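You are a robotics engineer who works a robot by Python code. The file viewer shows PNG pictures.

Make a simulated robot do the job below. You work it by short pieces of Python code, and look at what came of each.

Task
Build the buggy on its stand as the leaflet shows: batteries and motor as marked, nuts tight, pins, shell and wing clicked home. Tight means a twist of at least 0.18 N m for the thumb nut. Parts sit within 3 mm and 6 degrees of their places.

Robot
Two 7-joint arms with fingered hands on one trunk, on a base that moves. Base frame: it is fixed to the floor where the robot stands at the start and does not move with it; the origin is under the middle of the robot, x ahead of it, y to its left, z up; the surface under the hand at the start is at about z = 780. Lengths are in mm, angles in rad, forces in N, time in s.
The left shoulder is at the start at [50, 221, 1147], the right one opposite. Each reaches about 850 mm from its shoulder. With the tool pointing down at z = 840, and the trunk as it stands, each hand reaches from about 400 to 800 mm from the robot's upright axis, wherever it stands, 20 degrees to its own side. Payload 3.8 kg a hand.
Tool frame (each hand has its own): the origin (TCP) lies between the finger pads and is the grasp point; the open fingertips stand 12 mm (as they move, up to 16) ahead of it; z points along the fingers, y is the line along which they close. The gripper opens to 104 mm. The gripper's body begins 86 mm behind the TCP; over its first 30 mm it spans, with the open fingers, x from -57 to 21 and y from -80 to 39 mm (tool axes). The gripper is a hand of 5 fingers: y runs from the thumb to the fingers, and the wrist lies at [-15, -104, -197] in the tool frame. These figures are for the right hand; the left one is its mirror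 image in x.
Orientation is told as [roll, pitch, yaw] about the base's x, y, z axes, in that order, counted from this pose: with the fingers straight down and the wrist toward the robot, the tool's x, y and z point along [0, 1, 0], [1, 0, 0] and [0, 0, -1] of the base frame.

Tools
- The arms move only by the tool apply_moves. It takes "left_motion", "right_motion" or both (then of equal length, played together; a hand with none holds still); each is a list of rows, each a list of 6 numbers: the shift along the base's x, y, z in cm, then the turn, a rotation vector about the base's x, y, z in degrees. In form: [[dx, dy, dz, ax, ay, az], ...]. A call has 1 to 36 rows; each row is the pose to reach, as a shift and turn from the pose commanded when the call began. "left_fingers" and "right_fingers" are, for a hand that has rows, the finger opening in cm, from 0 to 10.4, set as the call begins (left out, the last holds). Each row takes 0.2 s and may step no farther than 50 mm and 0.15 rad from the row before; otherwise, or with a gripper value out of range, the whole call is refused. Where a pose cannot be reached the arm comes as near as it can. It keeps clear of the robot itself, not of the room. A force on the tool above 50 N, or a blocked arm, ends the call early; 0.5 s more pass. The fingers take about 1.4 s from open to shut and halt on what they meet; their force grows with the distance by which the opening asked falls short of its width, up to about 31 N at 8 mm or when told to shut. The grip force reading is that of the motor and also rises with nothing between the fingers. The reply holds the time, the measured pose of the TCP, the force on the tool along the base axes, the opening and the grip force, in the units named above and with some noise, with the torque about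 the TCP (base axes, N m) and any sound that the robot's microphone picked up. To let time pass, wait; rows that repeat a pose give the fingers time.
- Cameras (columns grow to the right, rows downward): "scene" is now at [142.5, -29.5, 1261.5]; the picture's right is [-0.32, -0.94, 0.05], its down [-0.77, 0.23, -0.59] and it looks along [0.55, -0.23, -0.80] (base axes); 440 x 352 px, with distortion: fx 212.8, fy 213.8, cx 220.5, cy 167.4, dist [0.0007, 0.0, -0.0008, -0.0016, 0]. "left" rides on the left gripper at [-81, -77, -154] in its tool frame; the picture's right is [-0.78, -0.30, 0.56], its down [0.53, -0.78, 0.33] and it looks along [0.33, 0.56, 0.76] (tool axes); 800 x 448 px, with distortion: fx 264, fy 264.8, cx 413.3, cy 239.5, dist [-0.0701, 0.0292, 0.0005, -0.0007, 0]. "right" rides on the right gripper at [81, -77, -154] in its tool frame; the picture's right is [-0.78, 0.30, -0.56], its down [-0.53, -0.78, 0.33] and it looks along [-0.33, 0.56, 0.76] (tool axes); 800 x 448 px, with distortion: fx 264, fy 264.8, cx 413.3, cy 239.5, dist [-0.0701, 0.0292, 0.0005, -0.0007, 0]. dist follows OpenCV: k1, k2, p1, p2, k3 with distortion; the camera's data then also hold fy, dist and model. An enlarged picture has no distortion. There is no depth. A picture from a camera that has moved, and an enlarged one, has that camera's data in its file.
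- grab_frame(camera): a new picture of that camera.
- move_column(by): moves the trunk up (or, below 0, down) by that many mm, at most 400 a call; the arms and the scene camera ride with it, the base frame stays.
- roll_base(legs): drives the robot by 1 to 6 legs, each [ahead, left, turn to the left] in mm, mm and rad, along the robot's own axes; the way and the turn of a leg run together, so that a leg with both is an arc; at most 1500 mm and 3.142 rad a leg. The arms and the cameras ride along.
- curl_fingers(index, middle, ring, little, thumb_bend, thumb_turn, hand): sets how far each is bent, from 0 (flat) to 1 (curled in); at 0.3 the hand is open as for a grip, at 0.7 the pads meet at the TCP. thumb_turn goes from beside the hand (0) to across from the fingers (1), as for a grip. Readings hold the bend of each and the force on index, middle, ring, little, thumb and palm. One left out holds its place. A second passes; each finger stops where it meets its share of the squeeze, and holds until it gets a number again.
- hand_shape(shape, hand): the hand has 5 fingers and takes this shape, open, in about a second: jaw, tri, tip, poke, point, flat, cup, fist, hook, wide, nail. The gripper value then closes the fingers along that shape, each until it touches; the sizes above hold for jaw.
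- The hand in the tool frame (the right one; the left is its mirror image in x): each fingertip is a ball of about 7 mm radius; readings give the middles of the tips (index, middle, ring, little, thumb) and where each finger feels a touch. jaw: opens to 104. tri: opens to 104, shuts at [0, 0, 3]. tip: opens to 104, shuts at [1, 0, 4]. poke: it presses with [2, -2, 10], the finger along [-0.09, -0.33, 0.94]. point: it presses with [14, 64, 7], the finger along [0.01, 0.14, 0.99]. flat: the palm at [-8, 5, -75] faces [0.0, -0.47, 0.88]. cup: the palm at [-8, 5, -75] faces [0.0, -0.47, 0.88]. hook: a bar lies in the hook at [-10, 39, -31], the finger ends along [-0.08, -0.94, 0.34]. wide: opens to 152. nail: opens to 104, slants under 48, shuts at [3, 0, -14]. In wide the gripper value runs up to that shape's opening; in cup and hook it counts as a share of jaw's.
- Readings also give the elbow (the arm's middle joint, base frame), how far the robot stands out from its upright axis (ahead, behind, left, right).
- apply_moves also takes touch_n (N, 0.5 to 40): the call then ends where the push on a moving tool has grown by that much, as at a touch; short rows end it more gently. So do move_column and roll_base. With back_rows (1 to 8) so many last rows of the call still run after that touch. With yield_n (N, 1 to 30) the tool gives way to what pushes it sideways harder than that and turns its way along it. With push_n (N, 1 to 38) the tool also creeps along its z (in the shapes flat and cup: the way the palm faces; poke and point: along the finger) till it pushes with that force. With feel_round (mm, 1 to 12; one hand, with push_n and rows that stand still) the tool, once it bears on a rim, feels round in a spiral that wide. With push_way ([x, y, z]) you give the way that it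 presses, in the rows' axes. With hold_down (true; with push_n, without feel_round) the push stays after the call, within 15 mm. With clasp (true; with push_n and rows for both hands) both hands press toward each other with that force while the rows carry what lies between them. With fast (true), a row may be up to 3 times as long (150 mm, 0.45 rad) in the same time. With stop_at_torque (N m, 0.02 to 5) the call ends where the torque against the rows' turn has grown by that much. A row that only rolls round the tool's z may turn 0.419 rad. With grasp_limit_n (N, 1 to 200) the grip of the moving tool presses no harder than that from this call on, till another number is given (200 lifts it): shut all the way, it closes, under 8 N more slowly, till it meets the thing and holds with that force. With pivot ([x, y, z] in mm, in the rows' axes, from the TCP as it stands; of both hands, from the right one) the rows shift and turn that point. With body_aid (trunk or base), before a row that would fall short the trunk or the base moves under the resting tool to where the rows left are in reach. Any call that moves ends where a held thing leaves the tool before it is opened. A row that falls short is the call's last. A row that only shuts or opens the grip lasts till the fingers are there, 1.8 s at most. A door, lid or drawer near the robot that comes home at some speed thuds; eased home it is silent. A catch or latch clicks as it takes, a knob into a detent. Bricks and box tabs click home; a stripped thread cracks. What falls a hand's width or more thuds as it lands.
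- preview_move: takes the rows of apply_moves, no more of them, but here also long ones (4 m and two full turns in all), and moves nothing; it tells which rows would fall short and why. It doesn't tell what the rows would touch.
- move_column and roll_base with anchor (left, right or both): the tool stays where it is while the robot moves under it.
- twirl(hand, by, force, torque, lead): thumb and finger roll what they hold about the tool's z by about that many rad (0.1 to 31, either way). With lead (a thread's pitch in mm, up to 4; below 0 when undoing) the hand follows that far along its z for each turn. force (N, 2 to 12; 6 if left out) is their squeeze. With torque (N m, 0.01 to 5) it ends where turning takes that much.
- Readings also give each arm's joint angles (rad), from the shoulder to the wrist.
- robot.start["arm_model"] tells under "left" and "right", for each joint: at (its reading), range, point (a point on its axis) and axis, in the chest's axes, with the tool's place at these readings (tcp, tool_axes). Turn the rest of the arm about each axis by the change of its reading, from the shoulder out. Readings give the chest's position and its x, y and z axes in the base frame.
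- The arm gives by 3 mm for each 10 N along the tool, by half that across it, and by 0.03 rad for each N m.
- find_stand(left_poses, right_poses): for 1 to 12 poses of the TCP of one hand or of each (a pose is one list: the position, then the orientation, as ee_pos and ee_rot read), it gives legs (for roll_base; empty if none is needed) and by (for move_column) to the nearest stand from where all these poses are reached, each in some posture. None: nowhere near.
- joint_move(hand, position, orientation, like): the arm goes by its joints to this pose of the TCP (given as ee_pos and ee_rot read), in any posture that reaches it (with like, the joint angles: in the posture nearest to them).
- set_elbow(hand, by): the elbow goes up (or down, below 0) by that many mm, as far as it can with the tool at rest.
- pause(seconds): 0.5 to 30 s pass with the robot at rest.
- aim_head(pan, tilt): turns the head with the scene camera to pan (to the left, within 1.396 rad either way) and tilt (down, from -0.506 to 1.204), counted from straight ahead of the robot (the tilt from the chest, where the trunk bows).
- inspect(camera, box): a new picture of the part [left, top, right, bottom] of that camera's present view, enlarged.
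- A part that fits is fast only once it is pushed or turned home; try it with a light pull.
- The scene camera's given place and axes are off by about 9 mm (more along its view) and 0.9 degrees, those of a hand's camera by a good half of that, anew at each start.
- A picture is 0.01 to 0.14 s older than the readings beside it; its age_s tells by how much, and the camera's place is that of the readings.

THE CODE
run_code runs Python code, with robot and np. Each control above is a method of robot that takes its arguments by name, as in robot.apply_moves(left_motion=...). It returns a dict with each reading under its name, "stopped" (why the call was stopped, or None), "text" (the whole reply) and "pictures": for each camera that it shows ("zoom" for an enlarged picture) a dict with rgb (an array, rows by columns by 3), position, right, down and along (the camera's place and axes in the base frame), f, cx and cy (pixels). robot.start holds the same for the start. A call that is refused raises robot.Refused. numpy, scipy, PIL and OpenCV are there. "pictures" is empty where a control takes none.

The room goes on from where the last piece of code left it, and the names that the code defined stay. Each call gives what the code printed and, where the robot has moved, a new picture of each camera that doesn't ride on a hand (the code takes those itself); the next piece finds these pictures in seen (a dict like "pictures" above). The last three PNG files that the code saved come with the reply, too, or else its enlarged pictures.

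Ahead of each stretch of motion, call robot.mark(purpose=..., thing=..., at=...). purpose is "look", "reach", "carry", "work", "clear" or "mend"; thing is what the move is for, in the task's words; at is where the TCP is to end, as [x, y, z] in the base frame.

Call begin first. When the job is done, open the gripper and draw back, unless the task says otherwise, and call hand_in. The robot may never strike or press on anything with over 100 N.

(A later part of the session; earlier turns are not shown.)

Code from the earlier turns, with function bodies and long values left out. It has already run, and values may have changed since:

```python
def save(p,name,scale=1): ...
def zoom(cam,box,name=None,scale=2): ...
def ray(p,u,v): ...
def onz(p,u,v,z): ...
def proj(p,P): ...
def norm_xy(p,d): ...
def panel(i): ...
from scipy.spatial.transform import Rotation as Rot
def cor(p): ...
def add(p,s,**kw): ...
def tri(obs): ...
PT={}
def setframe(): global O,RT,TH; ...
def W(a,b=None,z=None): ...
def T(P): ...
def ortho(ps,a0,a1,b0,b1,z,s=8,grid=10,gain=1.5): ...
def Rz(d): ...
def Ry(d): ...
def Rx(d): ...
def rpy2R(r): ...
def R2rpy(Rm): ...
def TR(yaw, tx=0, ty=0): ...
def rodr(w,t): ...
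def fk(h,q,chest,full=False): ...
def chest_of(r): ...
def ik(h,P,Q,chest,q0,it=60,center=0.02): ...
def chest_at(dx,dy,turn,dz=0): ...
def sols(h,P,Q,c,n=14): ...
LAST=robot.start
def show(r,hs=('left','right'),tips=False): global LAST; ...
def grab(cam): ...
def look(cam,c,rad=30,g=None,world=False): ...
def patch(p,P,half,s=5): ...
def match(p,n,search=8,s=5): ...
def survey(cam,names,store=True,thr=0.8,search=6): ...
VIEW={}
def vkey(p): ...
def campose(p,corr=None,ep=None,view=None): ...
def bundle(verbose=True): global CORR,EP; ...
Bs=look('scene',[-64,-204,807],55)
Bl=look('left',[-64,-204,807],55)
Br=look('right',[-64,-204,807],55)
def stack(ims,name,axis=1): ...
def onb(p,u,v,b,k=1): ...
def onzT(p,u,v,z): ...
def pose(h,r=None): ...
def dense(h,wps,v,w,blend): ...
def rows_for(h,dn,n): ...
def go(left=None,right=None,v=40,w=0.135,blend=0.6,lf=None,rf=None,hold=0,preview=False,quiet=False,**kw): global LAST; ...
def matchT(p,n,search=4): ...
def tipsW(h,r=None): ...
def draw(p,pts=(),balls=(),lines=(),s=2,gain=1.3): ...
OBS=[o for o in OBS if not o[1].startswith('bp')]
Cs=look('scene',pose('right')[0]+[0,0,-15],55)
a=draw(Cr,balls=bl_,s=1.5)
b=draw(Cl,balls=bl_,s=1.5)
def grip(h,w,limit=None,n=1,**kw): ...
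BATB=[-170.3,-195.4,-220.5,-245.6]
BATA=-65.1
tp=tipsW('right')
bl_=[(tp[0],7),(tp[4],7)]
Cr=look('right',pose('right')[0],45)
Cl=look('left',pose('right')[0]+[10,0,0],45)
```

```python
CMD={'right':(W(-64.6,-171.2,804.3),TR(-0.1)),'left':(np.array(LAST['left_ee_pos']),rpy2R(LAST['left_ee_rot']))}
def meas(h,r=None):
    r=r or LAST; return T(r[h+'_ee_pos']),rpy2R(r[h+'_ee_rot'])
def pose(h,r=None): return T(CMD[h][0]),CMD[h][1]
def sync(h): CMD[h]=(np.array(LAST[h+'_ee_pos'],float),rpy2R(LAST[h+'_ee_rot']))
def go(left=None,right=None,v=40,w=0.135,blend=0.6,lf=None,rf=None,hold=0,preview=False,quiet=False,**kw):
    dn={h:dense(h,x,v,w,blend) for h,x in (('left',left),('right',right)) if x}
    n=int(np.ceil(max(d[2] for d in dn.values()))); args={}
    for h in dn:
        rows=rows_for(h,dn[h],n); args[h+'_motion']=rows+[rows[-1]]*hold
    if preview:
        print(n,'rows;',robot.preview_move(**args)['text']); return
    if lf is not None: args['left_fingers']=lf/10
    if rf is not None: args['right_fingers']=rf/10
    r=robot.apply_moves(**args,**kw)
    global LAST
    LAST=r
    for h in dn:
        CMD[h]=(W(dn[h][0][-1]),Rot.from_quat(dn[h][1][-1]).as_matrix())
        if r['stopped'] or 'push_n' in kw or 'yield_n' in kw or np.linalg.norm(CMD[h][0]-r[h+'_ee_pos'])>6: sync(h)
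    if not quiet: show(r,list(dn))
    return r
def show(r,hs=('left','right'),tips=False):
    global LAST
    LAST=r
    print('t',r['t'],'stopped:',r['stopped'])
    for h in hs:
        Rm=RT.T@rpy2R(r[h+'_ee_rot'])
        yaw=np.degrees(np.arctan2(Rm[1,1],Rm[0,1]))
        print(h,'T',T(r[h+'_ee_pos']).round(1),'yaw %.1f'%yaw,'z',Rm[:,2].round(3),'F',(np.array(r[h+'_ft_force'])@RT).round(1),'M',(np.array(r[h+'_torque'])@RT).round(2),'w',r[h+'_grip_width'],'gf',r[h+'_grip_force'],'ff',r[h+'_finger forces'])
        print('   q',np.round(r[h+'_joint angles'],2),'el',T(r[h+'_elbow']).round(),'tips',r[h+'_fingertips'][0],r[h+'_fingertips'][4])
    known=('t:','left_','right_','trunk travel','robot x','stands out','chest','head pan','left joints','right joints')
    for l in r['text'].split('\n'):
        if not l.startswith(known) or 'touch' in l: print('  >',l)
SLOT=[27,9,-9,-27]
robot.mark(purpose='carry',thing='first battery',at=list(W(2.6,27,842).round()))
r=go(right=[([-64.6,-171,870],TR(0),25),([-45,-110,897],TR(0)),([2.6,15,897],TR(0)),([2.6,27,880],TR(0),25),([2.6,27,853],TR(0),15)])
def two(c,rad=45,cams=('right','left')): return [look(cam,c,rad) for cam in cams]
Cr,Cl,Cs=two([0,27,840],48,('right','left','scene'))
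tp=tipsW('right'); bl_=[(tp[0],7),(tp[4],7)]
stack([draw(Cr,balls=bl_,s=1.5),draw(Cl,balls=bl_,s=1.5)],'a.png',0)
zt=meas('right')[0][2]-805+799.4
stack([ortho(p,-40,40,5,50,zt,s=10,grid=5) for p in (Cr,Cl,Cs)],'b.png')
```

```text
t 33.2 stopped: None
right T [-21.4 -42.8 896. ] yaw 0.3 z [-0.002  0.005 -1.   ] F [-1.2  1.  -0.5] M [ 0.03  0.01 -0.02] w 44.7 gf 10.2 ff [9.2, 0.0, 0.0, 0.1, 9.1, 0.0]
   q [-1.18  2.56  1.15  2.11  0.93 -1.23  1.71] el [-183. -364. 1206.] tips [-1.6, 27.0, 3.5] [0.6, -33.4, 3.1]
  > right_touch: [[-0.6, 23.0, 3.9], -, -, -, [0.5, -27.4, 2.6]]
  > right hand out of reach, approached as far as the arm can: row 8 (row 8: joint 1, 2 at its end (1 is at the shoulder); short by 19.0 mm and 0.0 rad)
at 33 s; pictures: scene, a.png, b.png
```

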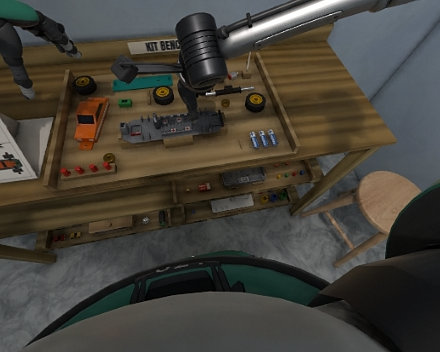

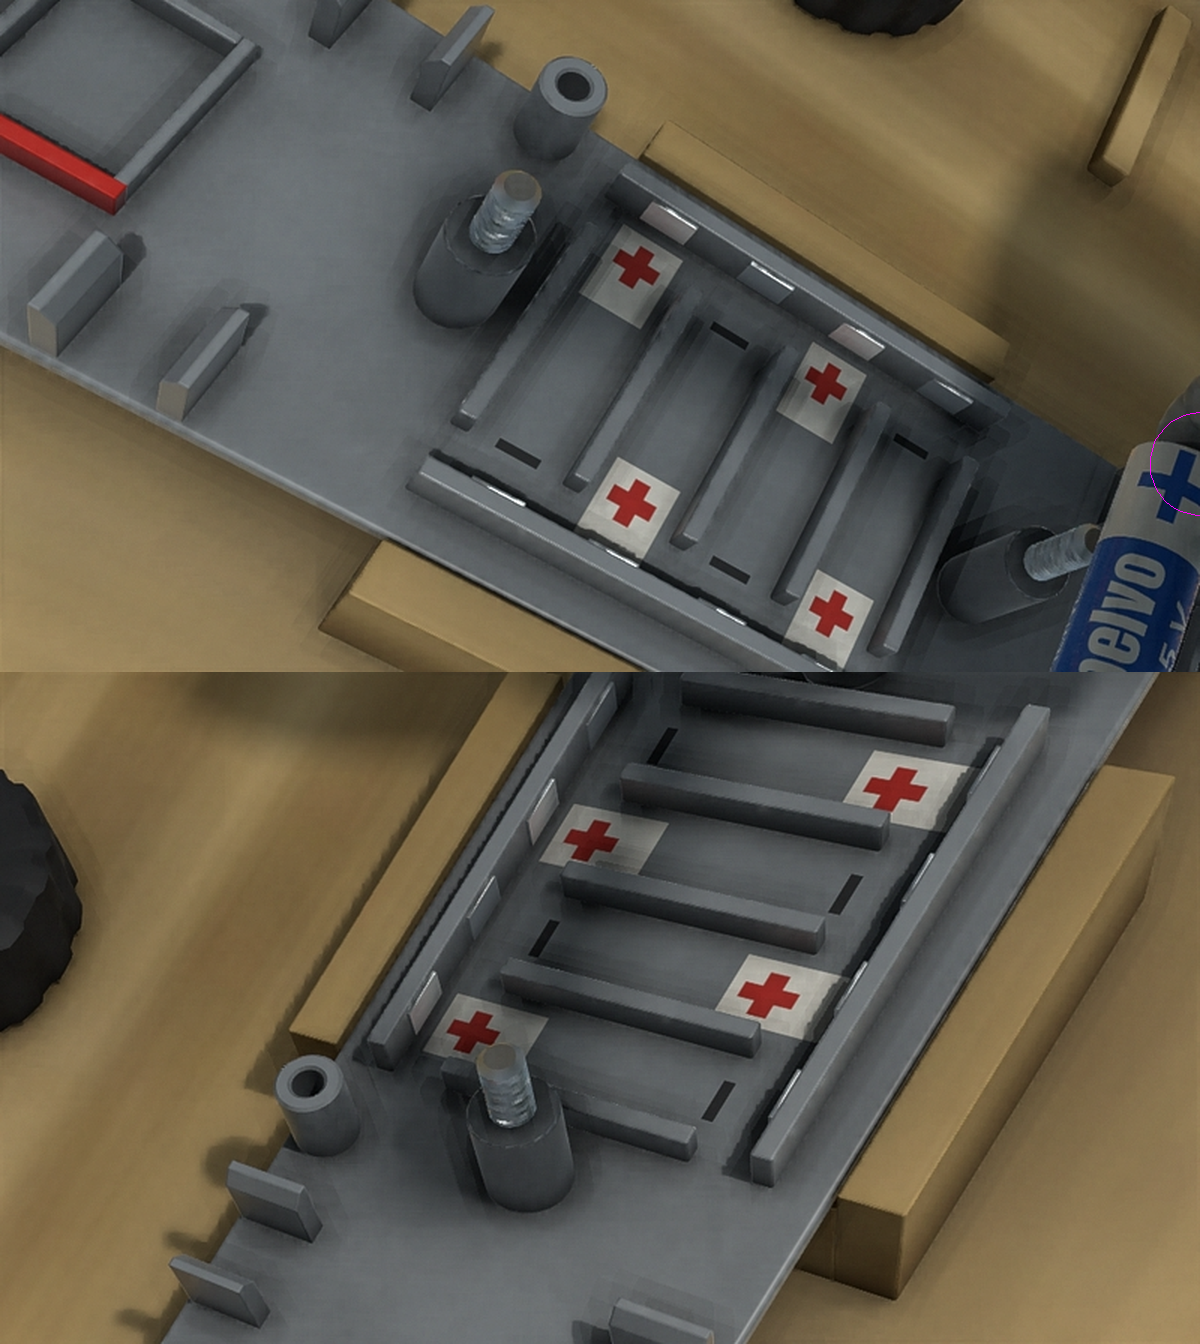

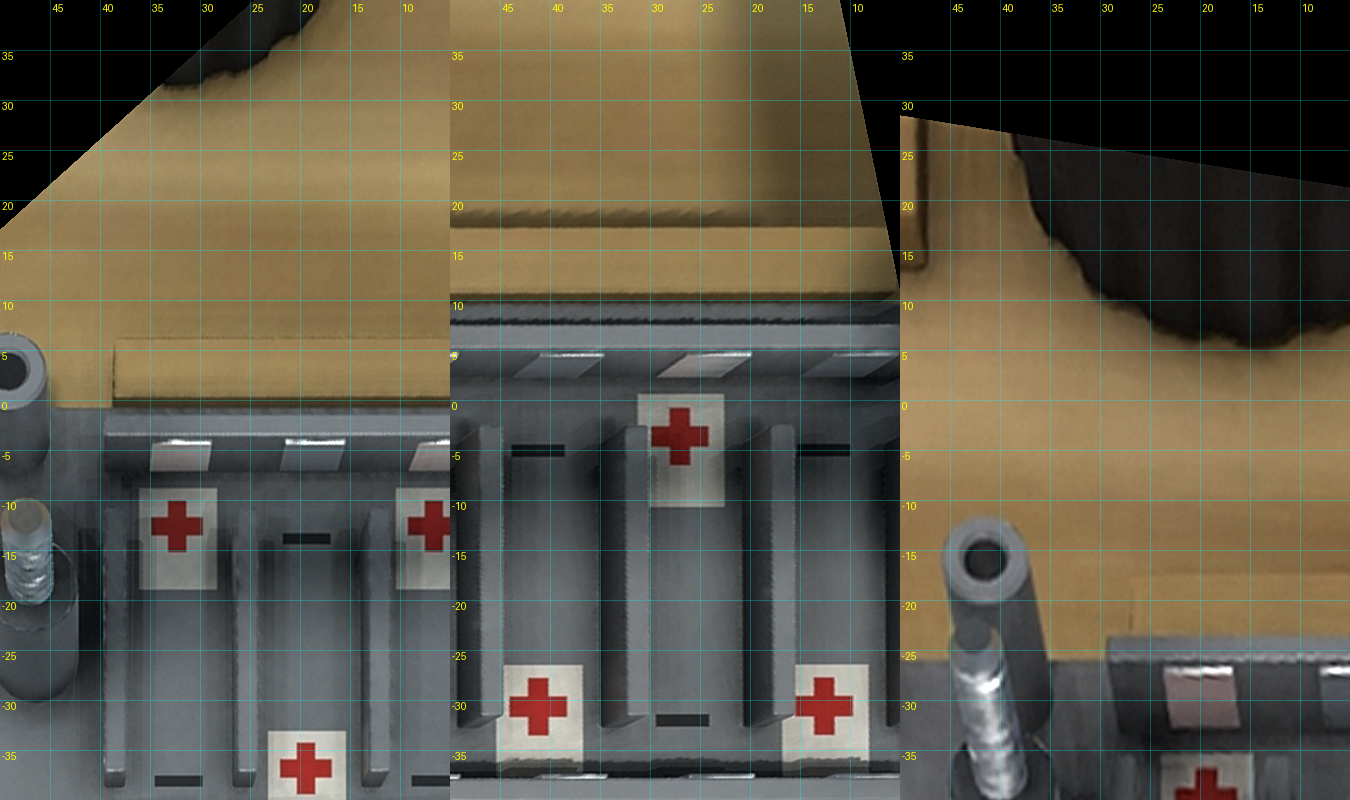

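```python
survey('right',['p1','p2','p3','p4','m2','m4'],search=6)
bundle()
ch=chest_of(LAST); qn=np.array(LAST['right_joint angles'])
print(T(ch[0]),ch[1].T.round(3))
for tgt in ([2.6,27,900],[2.6,27,940]):
    s=sols('right',W(tgt),TR(0),ch,30); s=[x for x in s if x[1][5]<0]; s.sort(key=lambda x:-x[0])
    for m,q,el in s[:8]:
        tr=np.array([T(fk('right',qn+(q-qn)*t,ch)[0]) for t in np.linspace(0,1,21)])
        print(round(m,2),q.round(2),T(el).round(),'min',tr.min(0).round(),'max',tr.max(0).round())
go(right=[([2.6,27,900],TR(0))],preview=True)
```

```text
right p1 [0.66 1.23] 0.92 
right p2 [0.61 1.17] 0.97 
right p3 [0.59 1.05] 0.86 
right p4 [0.49 1.07] 0.96 
right m2 [0.61 1.08] 0.83 
right m4 [0.57 0.97] 0.77 skip
rms mm 0.104 EP [ 1.6763 -1.6585 -0.0006] views 9
scene [  6.3   9.6 -10.6] [ 0.18  0.33 -0.41]
left [-1.6  0.8 -2.1] [0.38 0.13 0.03]
right [-3.  -5.5  3. ] [-0.7  -0.27 -0.31]
big right w3 [ 0.86 -0.39]
[-476.09930772   -5.09707568 1154.9       ] [[ 0.938 -0.32  -0.137]
 [ 0.323  0.946 -0.   ]
 [ 0.13  -0.044  0.991]]
0.63 [ 1.83  0.36 -1.84  1.88  0.95 -1.33  1.66] [-155. -303. 1176.] min [ -21. -473.  845.] max [ 49.  27. 971.]
0.42 [ 1.41  0.39 -1.44  1.88  0.68 -1.58  1.42] [-167. -310. 1072.] min [ -35. -498.  818.] max [ 51.  27. 972.]
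0.34 [ 1.24  0.35 -1.27  1.88  0.55 -1.67  1.3 ] [-179. -301. 1031.] min [ -43. -507.  806.] max [ 52.  27. 971.]
0.33 [ 1.21  0.34 -1.24  1.88  0.52 -1.68  1.28] [-182. -299. 1023.] min [ -44. -509.  804.] max [ 52.  27. 971.]
0.32 [ 1.19  0.34 -1.22  1.88  0.5  -1.69  1.26] [-184. -297. 1018.] min [ -45. -511.  803.] max [ 52.  27. 970.]
0.22 [ 0.93  0.21 -0.98  1.88  0.25 -1.78  1.02] [-218. -263.  958.] min [ -62. -530.  779.] max [ 54.  27. 969.]
0.22 [ 0.57 -0.14 -0.64  1.88 -0.24 -1.78  0.56] [-295. -167.  900.] min [ -98. -566.  730.] max [ 60.  27. 966.]
0.22 [ 0.58 -0.13 -0.65  1.88 -0.23 -1.79  0.57] [-293. -170.  900.] min [ -96. -565.  731.] max [ 59.  27. 966.]
0.52 [ 1.72  0.4  -1.62  1.89  0.92 -1.49  1.54] [-156. -312. 1151.] min [ -21. -480.  863.] max [ 50.  27. 982.]
0.49 [ 1.67  0.4  -1.57  1.89  0.89 -1.52  1.51] [-157. -313. 1139.] min [ -21. -482.  860.] max [ 50.  27. 982.]
0.48 [ 1.66  0.4  -1.56  1.89  0.88 -1.53  1.51] [-157. -313. 1137.] min [ -22. -483.  860.] max [ 50.  27. 982.]
0.41 [ 1.54  0.39 -1.45  1.89  0.8  -1.6   1.44] [-159. -311. 1107.] min [ -27. -489.  852.] max [ 50.  27. 981.]
0.36 [ 1.46  0.38 -1.37  1.89  0.74 -1.65  1.39] [-162. -308. 1086.] min [ -31. -494.  847.] max [ 51.  27. 981.]
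0.29 [ 1.34  0.35 -1.26  1.89  0.65 -1.72  1.31] [-169. -300. 1057.] min [ -37. -500.  837.] max [ 51.  27. 980.]
0.29 [ 1.34  0.35 -1.26  1.89  0.64 -1.72  1.31] [-169. -300. 1056.] min [ -37. -500.  837.] max [ 51.  27. 980.]
0.2 [ 1.16  0.28 -1.08  1.89  0.47 -1.81  1.16] [-184. -281. 1011.] min [ -46. -514.  821.] max [ 53.  27. 979.]
5 rows; right hand would fall short: row 1, 2, 3, 4, 5 (row 1: joint 1, 2 at its end (1 is at the shoulder); short by 4.0 mm and 0.0 rad; another posture of the arm reaches the last pose; with body_aid the robot looks for a place from which the rows are in reach)
right fingertips at the last pose, as now bent (base frame): [[422.0, -111.0, 898.0], [392.0, -109.0, 960.0], [385.0, -124.0, 968.0], [379.0, -135.0, 972.0], [366.0, -91.0, 899.0]]
at 33 s; pictures: scene, 192_zoom.png, 193_zoom.png, 194_zoom.png
```

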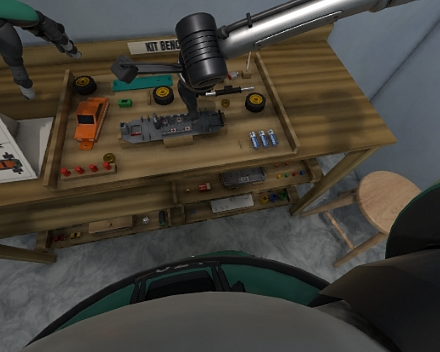

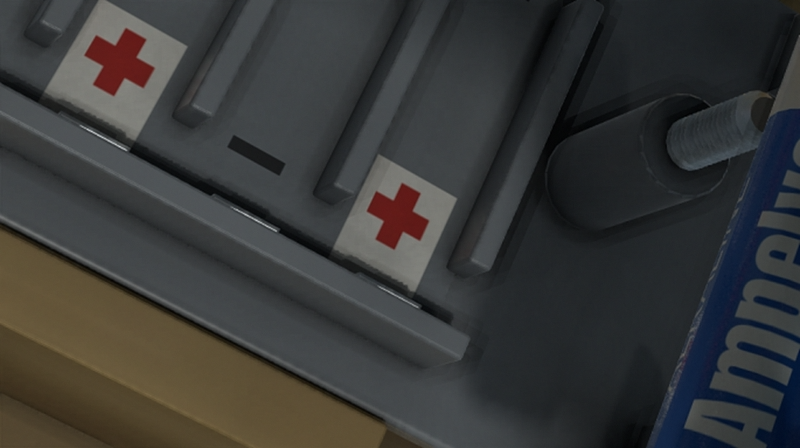

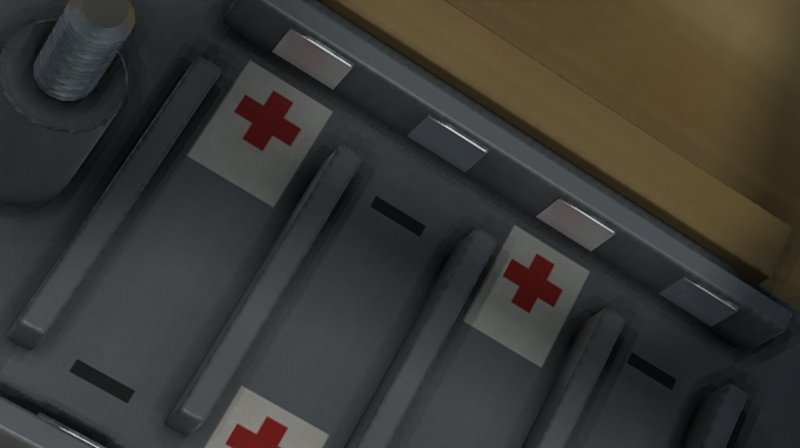

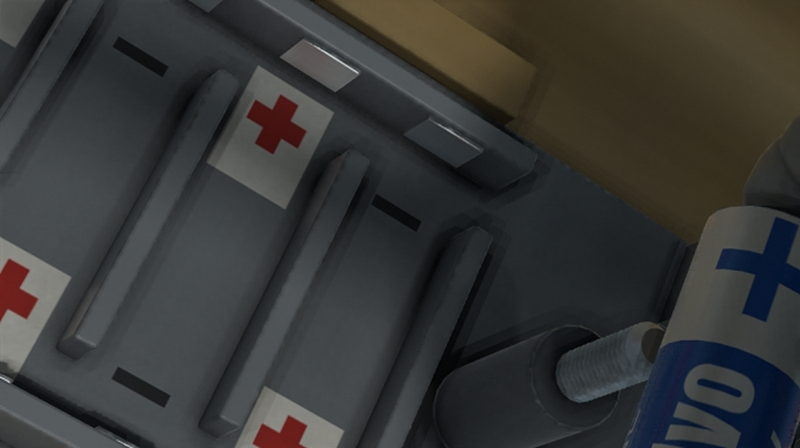

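```python
P0=meas('right')[0]; best=[]
for X,yaw in (([-60,-180,930],0),([-60,-240,930],0),([-60,-150,930],45),([-60,-200,930],45),([-60,-150,930],90),([-60,-100,930],90)):
    s=sols('right',W(X),TR(yaw),ch,24); s=[x for x in s if x[1][5]<0 and x[1][1]<1.35 and x[1][0]>-0.2]
    out=[]
    for m,q,el in s:
        tr=np.array([T(fk('right',qn+(q-qn)*t,ch)[0]) for t in np.linspace(0,1,21)])
        d=np.array(X)-P0; t=np.clip((tr-P0)@d/(d@d),0,1); dev=np.linalg.norm(tr-P0-t[:,None]*d,axis=1).max()
        out.append((dev,m,q,tr))
    out.sort(key=lambda x:x[0])
    for dev,m,q,tr in out[:2]: print(X,yaw,'dev',round(dev),'m',round(m,2),q.round(2),tr.min(0).round(),tr.max(0).round())
```

```text
[-60, -180, 930] 0 dev 233 m 0.09 [ 0.78  1.04 -0.7   2.42  0.72 -1.58  1.04] [ -62. -411.  897.] [ 24. -43. 971.]
[-60, -180, 930] 0 dev 235 m 0.09 [ 0.9   1.1  -0.82  2.42  0.76 -1.53  1.1 ] [ -60. -412.  897.] [ 25. -43. 973.]
[-60, -240, 930] 0 dev 149 m 0.09 [ 0.61  1.32 -0.52  2.42  0.87 -1.35  0.98] [ -60. -384.  897.] [ 20. -43. 970.]
[-60, -240, 930] 0 dev 149 m 0.09 [ 0.61  1.32 -0.52  2.42  0.87 -1.35  0.98] [ -60. -384.  897.] [ 20. -43. 970.]
[-60, -150, 930] 45 dev 239 m 0.23 [ 0.74  1.07 -0.6   2.28  1.19 -1.24  0.17] [ -60. -387.  897.] [ 19. -43. 961.]
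[-60, -150, 930] 45 dev 240 m 0.23 [ 0.69  1.03 -0.54  2.28  1.17 -1.28  0.15] [ -60. -388.  897.] [ 19. -43. 960.]
[-60, -200, 930] 45 dev 191 m 0.25 [ 0.4   0.95 -0.16  2.26  1.2  -1.4  -0.06] [ -69. -390.  897.] [ 18. -43. 962.]
[-60, -200, 930] 45 dev 192 m 0.25 [ 0.39  0.94 -0.16  2.26  1.19 -1.41 -0.06] [ -69. -391.  897.] [ 18. -43. 962.]
[-60, -150, 930] 90 dev 281 m 0.54 [ 0.91  0.94 -0.69  1.97  1.68 -1.43 -0.76] [ -81. -430.  897.] [ 21. -43. 968.]
[-60, -150, 930] 90 dev 281 m 0.55 [ 0.89  0.93 -0.66  1.97  1.67 -1.45 -0.76] [ -81. -431.  897.] [ 21. -43. 968.]
[-60, -100, 930] 90 dev 331 m 0.54 [ 0.98  0.83 -0.78  1.97  1.6  -1.41 -0.65] [ -74. -431.  887.] [ 24. -43. 965.]
[-60, -100, 930] 90 dev 334 m 0.54 [ 0.92  0.78 -0.7   1.97  1.55 -1.47 -0.65] [ -77. -434.  885.] [ 24. -43. 965.]
at 33 s; pictures: none, as the robot has not moved
```

```python
def jm(h,P,Q,like=None):
    kw={'like':list(map(float,like))} if like is not None else {}
    r=robot.joint_move(hand=h,position=W(P).tolist(),orientation=R2rpy(Q).tolist(),**kw); show(r,[h]); CMD[h]=(W(P),Q); return r
robot.mark(purpose='mend',thing='first battery (shoulder at its limit)',at=list(W(-60,-240,930).round()))
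r=jm('right',[-60,-240,930],TR(0),[0.61,1.32,-0.52,2.42,0.87,-1.35,0.98])
path=[([2.6,15,900],TR(0)),([2.6,27,880],TR(0),25),([2.6,27,853],TR(0),15)]
go(right=path,preview=True)
```

```text
Traceback (most recent call last):
  File "code29", line 6, in <module>
    r=jm('right',[-60,-240,930],TR(0),[0.61,1.32,-0.52,2.42,0.87,-1.35,0.98])
  File "code29", line 4, in jm
    r=robot.joint_move(hand=h,position=W(P).tolist(),orientation=R2rpy(Q).tolist(),**kw); show(r,[h]); CMD[h]=(W(P),Q); return r
Refused: it found no way there; nothing moved
at 33 s; pictures: scene
```

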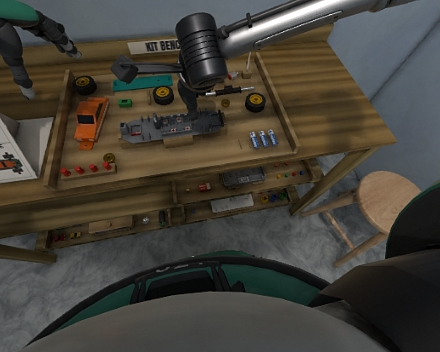

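```python
done=False
for X,yaw in (([-20,-270,930],15),([-30,-240,930],40),([0,-320,950],20)):
    s=sols('right',W(X),TR(yaw),ch,24); s=[x for x in s if x[1][5]<0 and x[1][1]<1.3 and x[1][0]>0.2]
    out=[]
    for m,q,el in s:
        tr=np.array([T(fk('right',qn+(q-qn)*t,ch)[0]) for t in np.linspace(0,1,21)])
        d=np.array(X)-P0; t=np.clip((tr-P0)@d/(d@d),0,1); dev=np.linalg.norm(tr-P0-t[:,None]*d,axis=1).max()
        out.append((dev,m,q,tr))
    out.sort(key=lambda x:x[0]); dev,m,q,tr=out[0]
    print(X,yaw,'dev',round(dev),'m',round(m,2),q.round(2),tr.min(0).round(),tr.max(0).round())
    if tr[:,2].min()<885 or tr[:,0].max()>100: continue
    try:
        robot.mark(purpose='mend',thing='first battery (shoulder at its limit)',at=list(W(X).round()))
        jm('right',X,TR(yaw),q); done=True; break
    except robot.Refused as e: print('refused',e)
if done: go(right=[([2.6,15,900],TR(0)),([2.6,27,880],TR(0),25),([2.6,27,853],TR(0),15)],preview=True)
```

```text
[-20, -270, 930] 15 dev 135 m 0.3 [ 0.39  1.15 -0.19  2.21  1.02 -1.29  0.42] [ -32. -401.  897.] [ 29. -43. 975.]
t 37.3 stopped: None
right T [ -19.6 -270.1  929. ] yaw 14.8 z [-0.001 -0.002 -1.   ] F [-0.8 -0.1  1. ] M [ 0.01 -0.01  0.  ] w 44.3 gf 9.9 ff [8.9, 0.1, 0.0, 0.1, 9.0, 0.1]
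   q [ 0.4   1.16 -0.18  2.22  1.03 -1.3   0.44] el [-376. -490. 1034.] tips [-1.6, 27.0, 3.5] [-0.5, -33.2, 3.2]
  > right_touch: [[-1.3, 22.5, 3.2], -, -, -, [-0.5, -28.0, 2.6]]
13 rows; every row is in reach
right fingertips at the last pose, as now bent (base frame): [[421.0, -110.0, 849.0], [391.0, -108.0, 911.0], [384.0, -123.0, 919.0], [378.0, -133.0, 924.0], [364.0, -91.0, 850.0]]
at 37 s; pictures: scene
```

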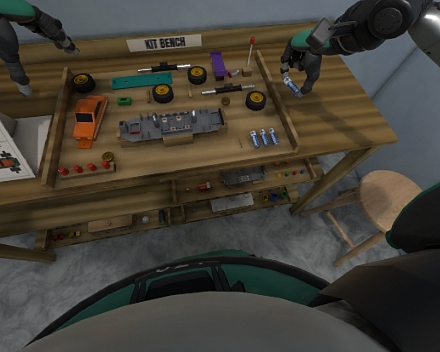

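```python
setframe(); print(O,np.degrees(TH),[T(PT[n]).round(1) for n in ('p1','p2','p3','p4','studL','studR')])
robot.mark(purpose='carry',thing='first battery',at=list(W(2.6,27,842).round()))
r=go(right=[([2.6,15,900],TR(0)),([2.6,27,880],TR(0),25),([2.6,27,852],TR(0),15)])
Cr,Cl,Cs=two([0,27,840],48,('right','left','scene'))
tp=tipsW('right'); bl_=[(tp[0],7),(tp[4],7)]
stack([draw(Cr,balls=bl_,s=1.5),draw(Cl,balls=bl_,s=1.5)],'a.png',0)
zt=meas('right')[0][2]-805+799.4
stack([ortho(p,-40,40,5,50,zt,s=10,grid=5) for p in (Cr,Cl,Cs)],'b.png')
```

```text
[ 385.72122323 -123.38394291    0.        ] -18.845367076915657 [array([ 18.6,  27.3, 821.4]), array([-15.5,   9.1, 821.3]), array([ 18.7,  -8.9, 821.3]), array([-15.4, -27. , 821.5]), array([  0. ,  47.2, 860.8]), array([ -0. , -47.2, 862.2])]
t 40.8 stopped: None
right T [  2.1  27.9 851.4] yaw 0.1 z [-0.001  0.003 -1.   ] F [-0.5  0.7 -1. ] M [ 0.02  0.01 -0.01] w 44.3 gf 9.9 ff [9.1, 0.0, 0.0, 0.0, 8.9, 0.0]
   q [ 0.86  0.23 -1.02  1.85  0.19 -1.68  1.05] el [-234. -271.  937.] tips [-1.6, 27.0, 3.5] [-0.5, -33.2, 3.2]
  > right_touch: [[-1.1, 23.7, 4.1], -, -, -, [-0.9, -27.5, 3.1]]
at 41 s; pictures: scene, a.png, b.png
```

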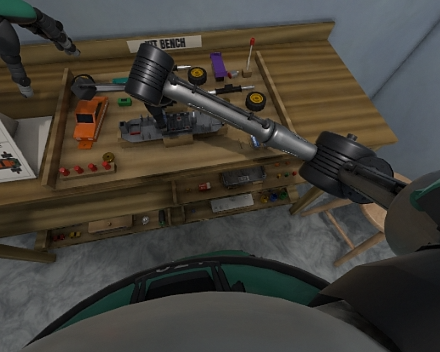

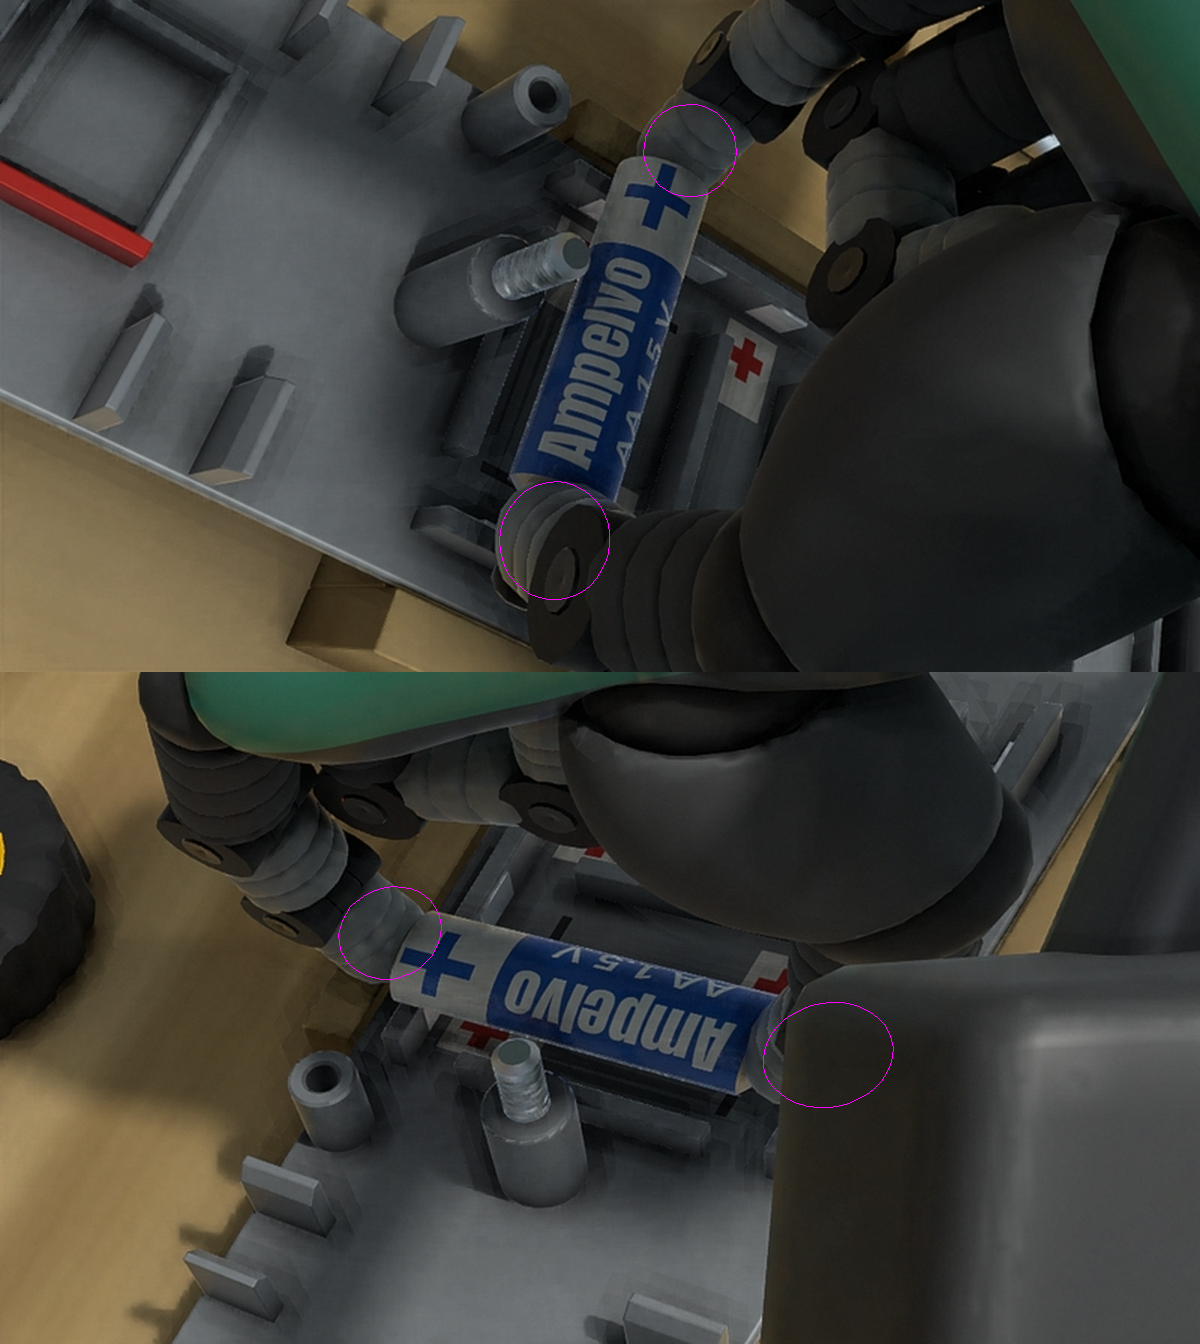

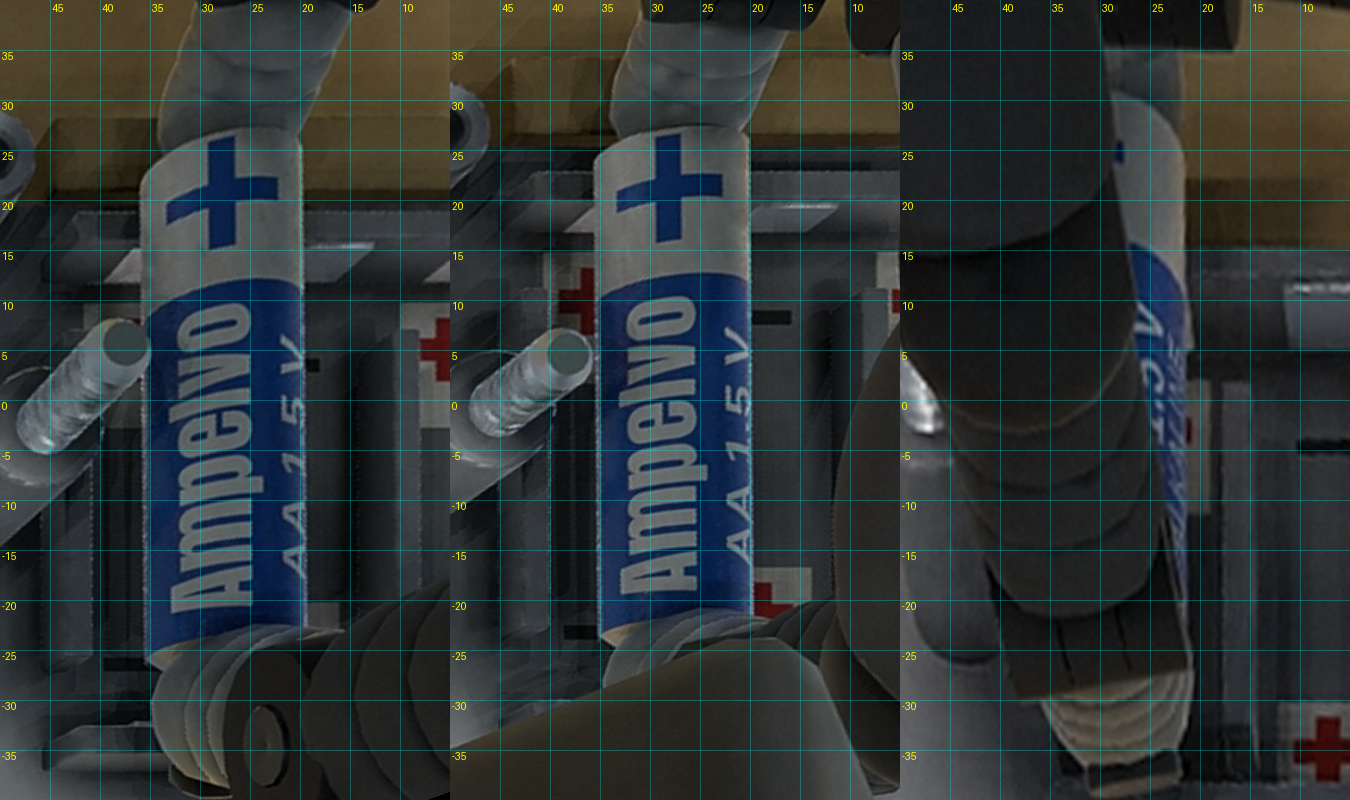

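```python
def circ(c,r,ax=2,n=33):
    t=np.linspace(0,2*np.pi,n); e=np.eye(3); e1,e2=e[(ax+1)%3],e[(ax+2)%3]
    return W(np.array(c,float)+r*(np.cos(t)[:,None]*e1+np.sin(t)[:,None]*e2))
def rect(a0,a1,b0,b1,z): return W([[a0,b0,z],[a1,b0,z],[a1,b1,z],[a0,b1,z],[a0,b0,z]])
Z0=np.mean([PT[n][2] for n in ('p1','p2','p3','p4')])
def chassis_lines():
    return [circ([0,47.1,Z0+40],2.2),circ([0,-47.1,Z0+40],2.2),circ(T(PT['asock']),2.6),circ([0,47.1,Z0],6),rect(26.6,29.2,-37.5,37.5,Z0+10),rect(-26.6,-29.2,-37.5,37.5,Z0+10)]
def batlines(a,b,z,sg=1): return [circ([a+sg*23.7,b,z],7.2,0),circ([a-sg*25.1,b,z],7.2,0),circ([a+sg*9.3,b,z],7.2,0)]
add(Cr,1.5,studL=(571,251),asock=(542,95),p3=(746,359))
OBS.append((Cl,'studL',(514+.5)/1.5-.5,(1051-672+.5)/1.5-.5)); OBS.append((Cl,'asock',(322+.5)/1.5-.5,(1078-672+.5)/1.5-.5))
ls=chassis_lines()+batlines(0,27,845.8)
stack([draw(p,pts=[PT[n] for n in ('p1','p2','p3','p4')],lines=ls,s=1.8) for p in (Cr,Cl)],'a.png',0)
```

```text
at 41 s; pictures: a.png
```

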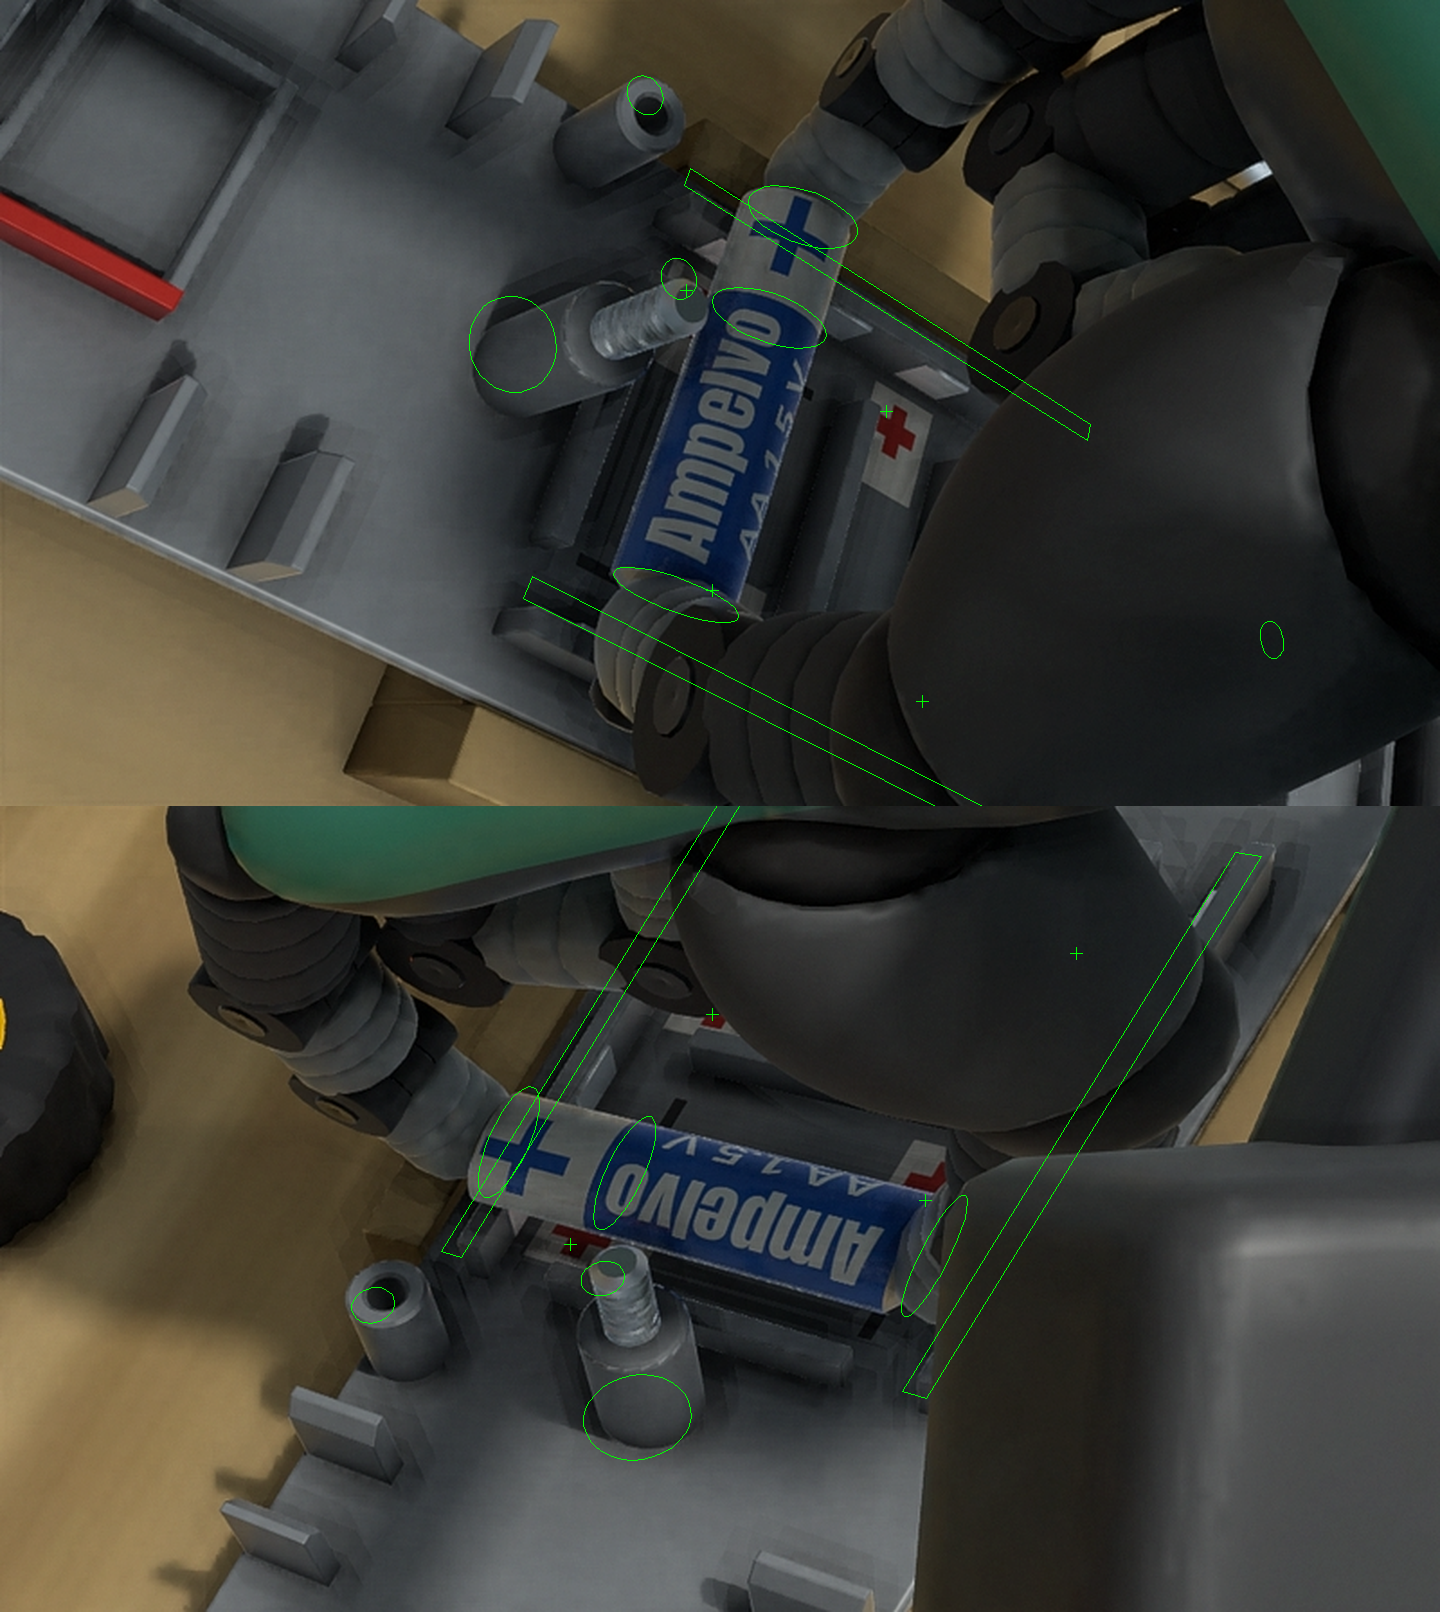

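```python
print(len(VIEW)); 
for k in VIEW: print(k[0],k[1],T(k[2]).round(1),VIEW[k][:3].round(2),(VIEW[k][3:]*1000).round(2))
print(LAST['chest position'],LAST['chest axes'],LAST['robot x, y, heading'],LAST['left_ee_pos'],LAST['left_ee_rot'])
survey('left',['dhL','dhR','w2','w3','shF','rc1','rc3'],search=6,thr=0.8)
survey('scene',['p2','p4','dhL','dhR','w2','w3','shF'],search=6,thr=0.8)
survey('right',['w2','dhL','dhR','rc1','shF'],search=8,thr=0.75)
bundle()
for k in VIEW: print(k[0],k[1],T(k[2]).round(1),VIEW[k][:3].round(2),(VIEW[k][3:]*1000).round(2))
print([T(PT[n]).round(1) for n in ('p1','p2','p3','p4','studL','studR','asock','dhL','dhR','shF','w2','w3')])
```

```text
15
scene 1 [-350.5  -23.5 1249.9] [ 0.05 -0.02  0.03] [ 0.18  0.52 -0.2 ]
left 1 [ -95.1  -31.5 1284. ] [0.01 0.03 0.11] [-0.65 -0.52 -0.12]
right 1 [ -47.1 -264.3 1222.4] [-0.24  0.09  0.06] [-1.37 -0.16  0.14]
scene 0 [-272.2   20.4 1249.9] [-0.03  0.05 -0.04] [-0.15 -0.46  0.13]
right 0 [  92.1 -108.3 1220.9] [ 0.08 -0.17  0.04] [ 0.51 -0.36 -0.22]
left 0 [ -28.    96.4 1282.8] [-0.26 -0.14 -0.98] [0.97 0.48 0.39]
scene 0 [-288.5   84.1 1271.1] [0. 0. 0.] [0. 0. 0.]
right 1 [-143.6  -89.7  999.9] [-0.02 -0.15 -0.19] [ 0.91 -0.02  0.17]
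left 1 [ -89.5  165.2 1145.6] [0.23 0.11 0.52] [-0.1   0.09 -0.25]
right 1 [-140.1  -92.2  958.8] [0. 0. 0.] [0. 0. 0.]
right 1 [ -96.4   36.6 1052.2] [0.13 0.19 0.1 ] [-0.44  0.41 -0.23]
left 1 [ -90.4  163.8 1143.9] [0. 0. 0.] [0. 0. 0.]
scene 1 [-352.8  -23.3 1253.3] [0. 0. 0.] [0. 0. 0.]
right 1 [ -75.3  108.1 1007.2] [0. 0. 0.] [0. 0. 0.]
left 1 [ -90.2  162.8 1143.5] [0. 0. 0.] [0. 0. 0.]
[-65.5, 22.3, 1152.8] [[0.937, -0.3197, -0.1405], [0.3229, 0.9464, -0.0001], [0.133, -0.0453, 0.9901]] [-80.4, 24.6, -0.332] [464.4, 56.5, 989.1] [-0.002, 0.002, -0.853]
left dhL [-0.98 -2.17] 0.90 
left dhR [-0.95 -1.97] 0.91 
left w2 [-0.92 -1.89] 0.86 
left w3 [-0.81 -1.6 ] 0.92 
left shF [-0.7  -2.35] 0.89 
left rc1 [-0.79 -2.04] 0.93 
left rc3 [-0.96 -2.19] 0.95 
scene p2 [0.04 0.03] 0.91 
scene p4 [-0.12 -0.02] 0.90 
scene dhL [-2.89  6.  ] 0.30 skip
scene dhR [-2.16  2.57] 0.21 skip
scene w2 [-3.06  4.87] 0.15 skip
scene w3 [0.12 0.16] 0.90 
scene shF [0.2 0.1] 0.90 
right w2 [-0.98 -1.8 ] 0.82 
right dhL [-0.66 -0.61] 0.78 
right dhR [-0.56 -1.62] 0.81 
right rc1 [-1.21 -0.47] 0.87 
right shF [-2.78  0.19] 0.90 
rms mm 0.124 EP [-0.1039 -1.0112  0.0001] views 11
scene [ 10.6   9.1 -10.4] [ 0.17  0.07 -0.67]
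left [ 0.5  0.2 -4.3] [ 0.17 -0.09 -0.18]
right [-1.7 -4.2  3.6] [-0.41 -0.48 -0.47]
big right w3 [ 0.93 -0.42]
scene 1 [-350.5  -23.5 1249.9] [ 0.03 -0.02  0.12] [-0.5   0.68 -0.5 ]
left 1 [ -95.1  -31.5 1284. ] [0.05 0.04 0.32] [-1.25 -0.44 -0.19]
right 1 [ -47.1 -264.3 1222.4] [-0.33  0.12  0.04] [-1.36 -0.48 -0.35]
scene 0 [-272.2   20.4 1249.9] [ 0.    0.05 -0.14] [ 0.54 -0.66  0.39]
right 0 [  92.1 -108.3 1220.9] [ 0.11 -0.31 -0.07] [ 0.62 -0.35 -0.1 ]
left 0 [ -28.    96.4 1282.8] [-0.15 -0.14 -0.7 ] [1.21 0.36 0.38]
scene 0 [-288.5   84.1 1271.1] [0. 0. 0.] [0. 0. 0.]
right 1 [-143.6  -89.7  999.9] [ 0.08 -0.05 -0.47] [1.21 0.2  0.52]
left 1 [ -89.5  165.2 1145.6] [ 0.64 -0.33  0.41] [ 0.44  1.24 -1.1 ]
right 1 [-140.1  -92.2  958.8] [0. 0. 0.] [0. 0. 0.]
right 1 [ -96.4   36.6 1052.2] [ 0.28  1.14 -0.06] [-1.87  0.66 -0.55]
left 1 [ -90.4  163.8 1143.9] [0. 0. 0.] [0. 0. 0.]
scene 1 [-352.8  -23.3 1253.3] [0. 0. 0.] [0. 0. 0.]
right 1 [ -75.3  108.1 1007.2] [-0.18 -0.44  0.79] [ 0.74 -0.21  0.28]
left 1 [ -90.2  162.8 1143.5] [-0.4  0.5 -0.2] [-0.33 -1.19  0.74]
[array([ 16.6,  26.2, 823.2]), array([-17.3,   7.8, 823. ]), array([ 16.9,  -9.9, 823.1]), array([-17. , -28.2, 823.2]), array([ -2.1,  45.7, 863. ]), array([ -1.5, -48.3, 863.7]), array([ 28.1,  49. , 840.6]), array([204.4, 132.2, 794.9]), array([205.3,  38.2, 794.6]), array([ -8.1, 232.2, 794.1]), array([130.3,  26.3, 816.6]), array([191.5, -81.7, 816.1])]
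at 41 s; pictures: 229_zoom.png, 230_zoom.png, 231_zoom.png
```

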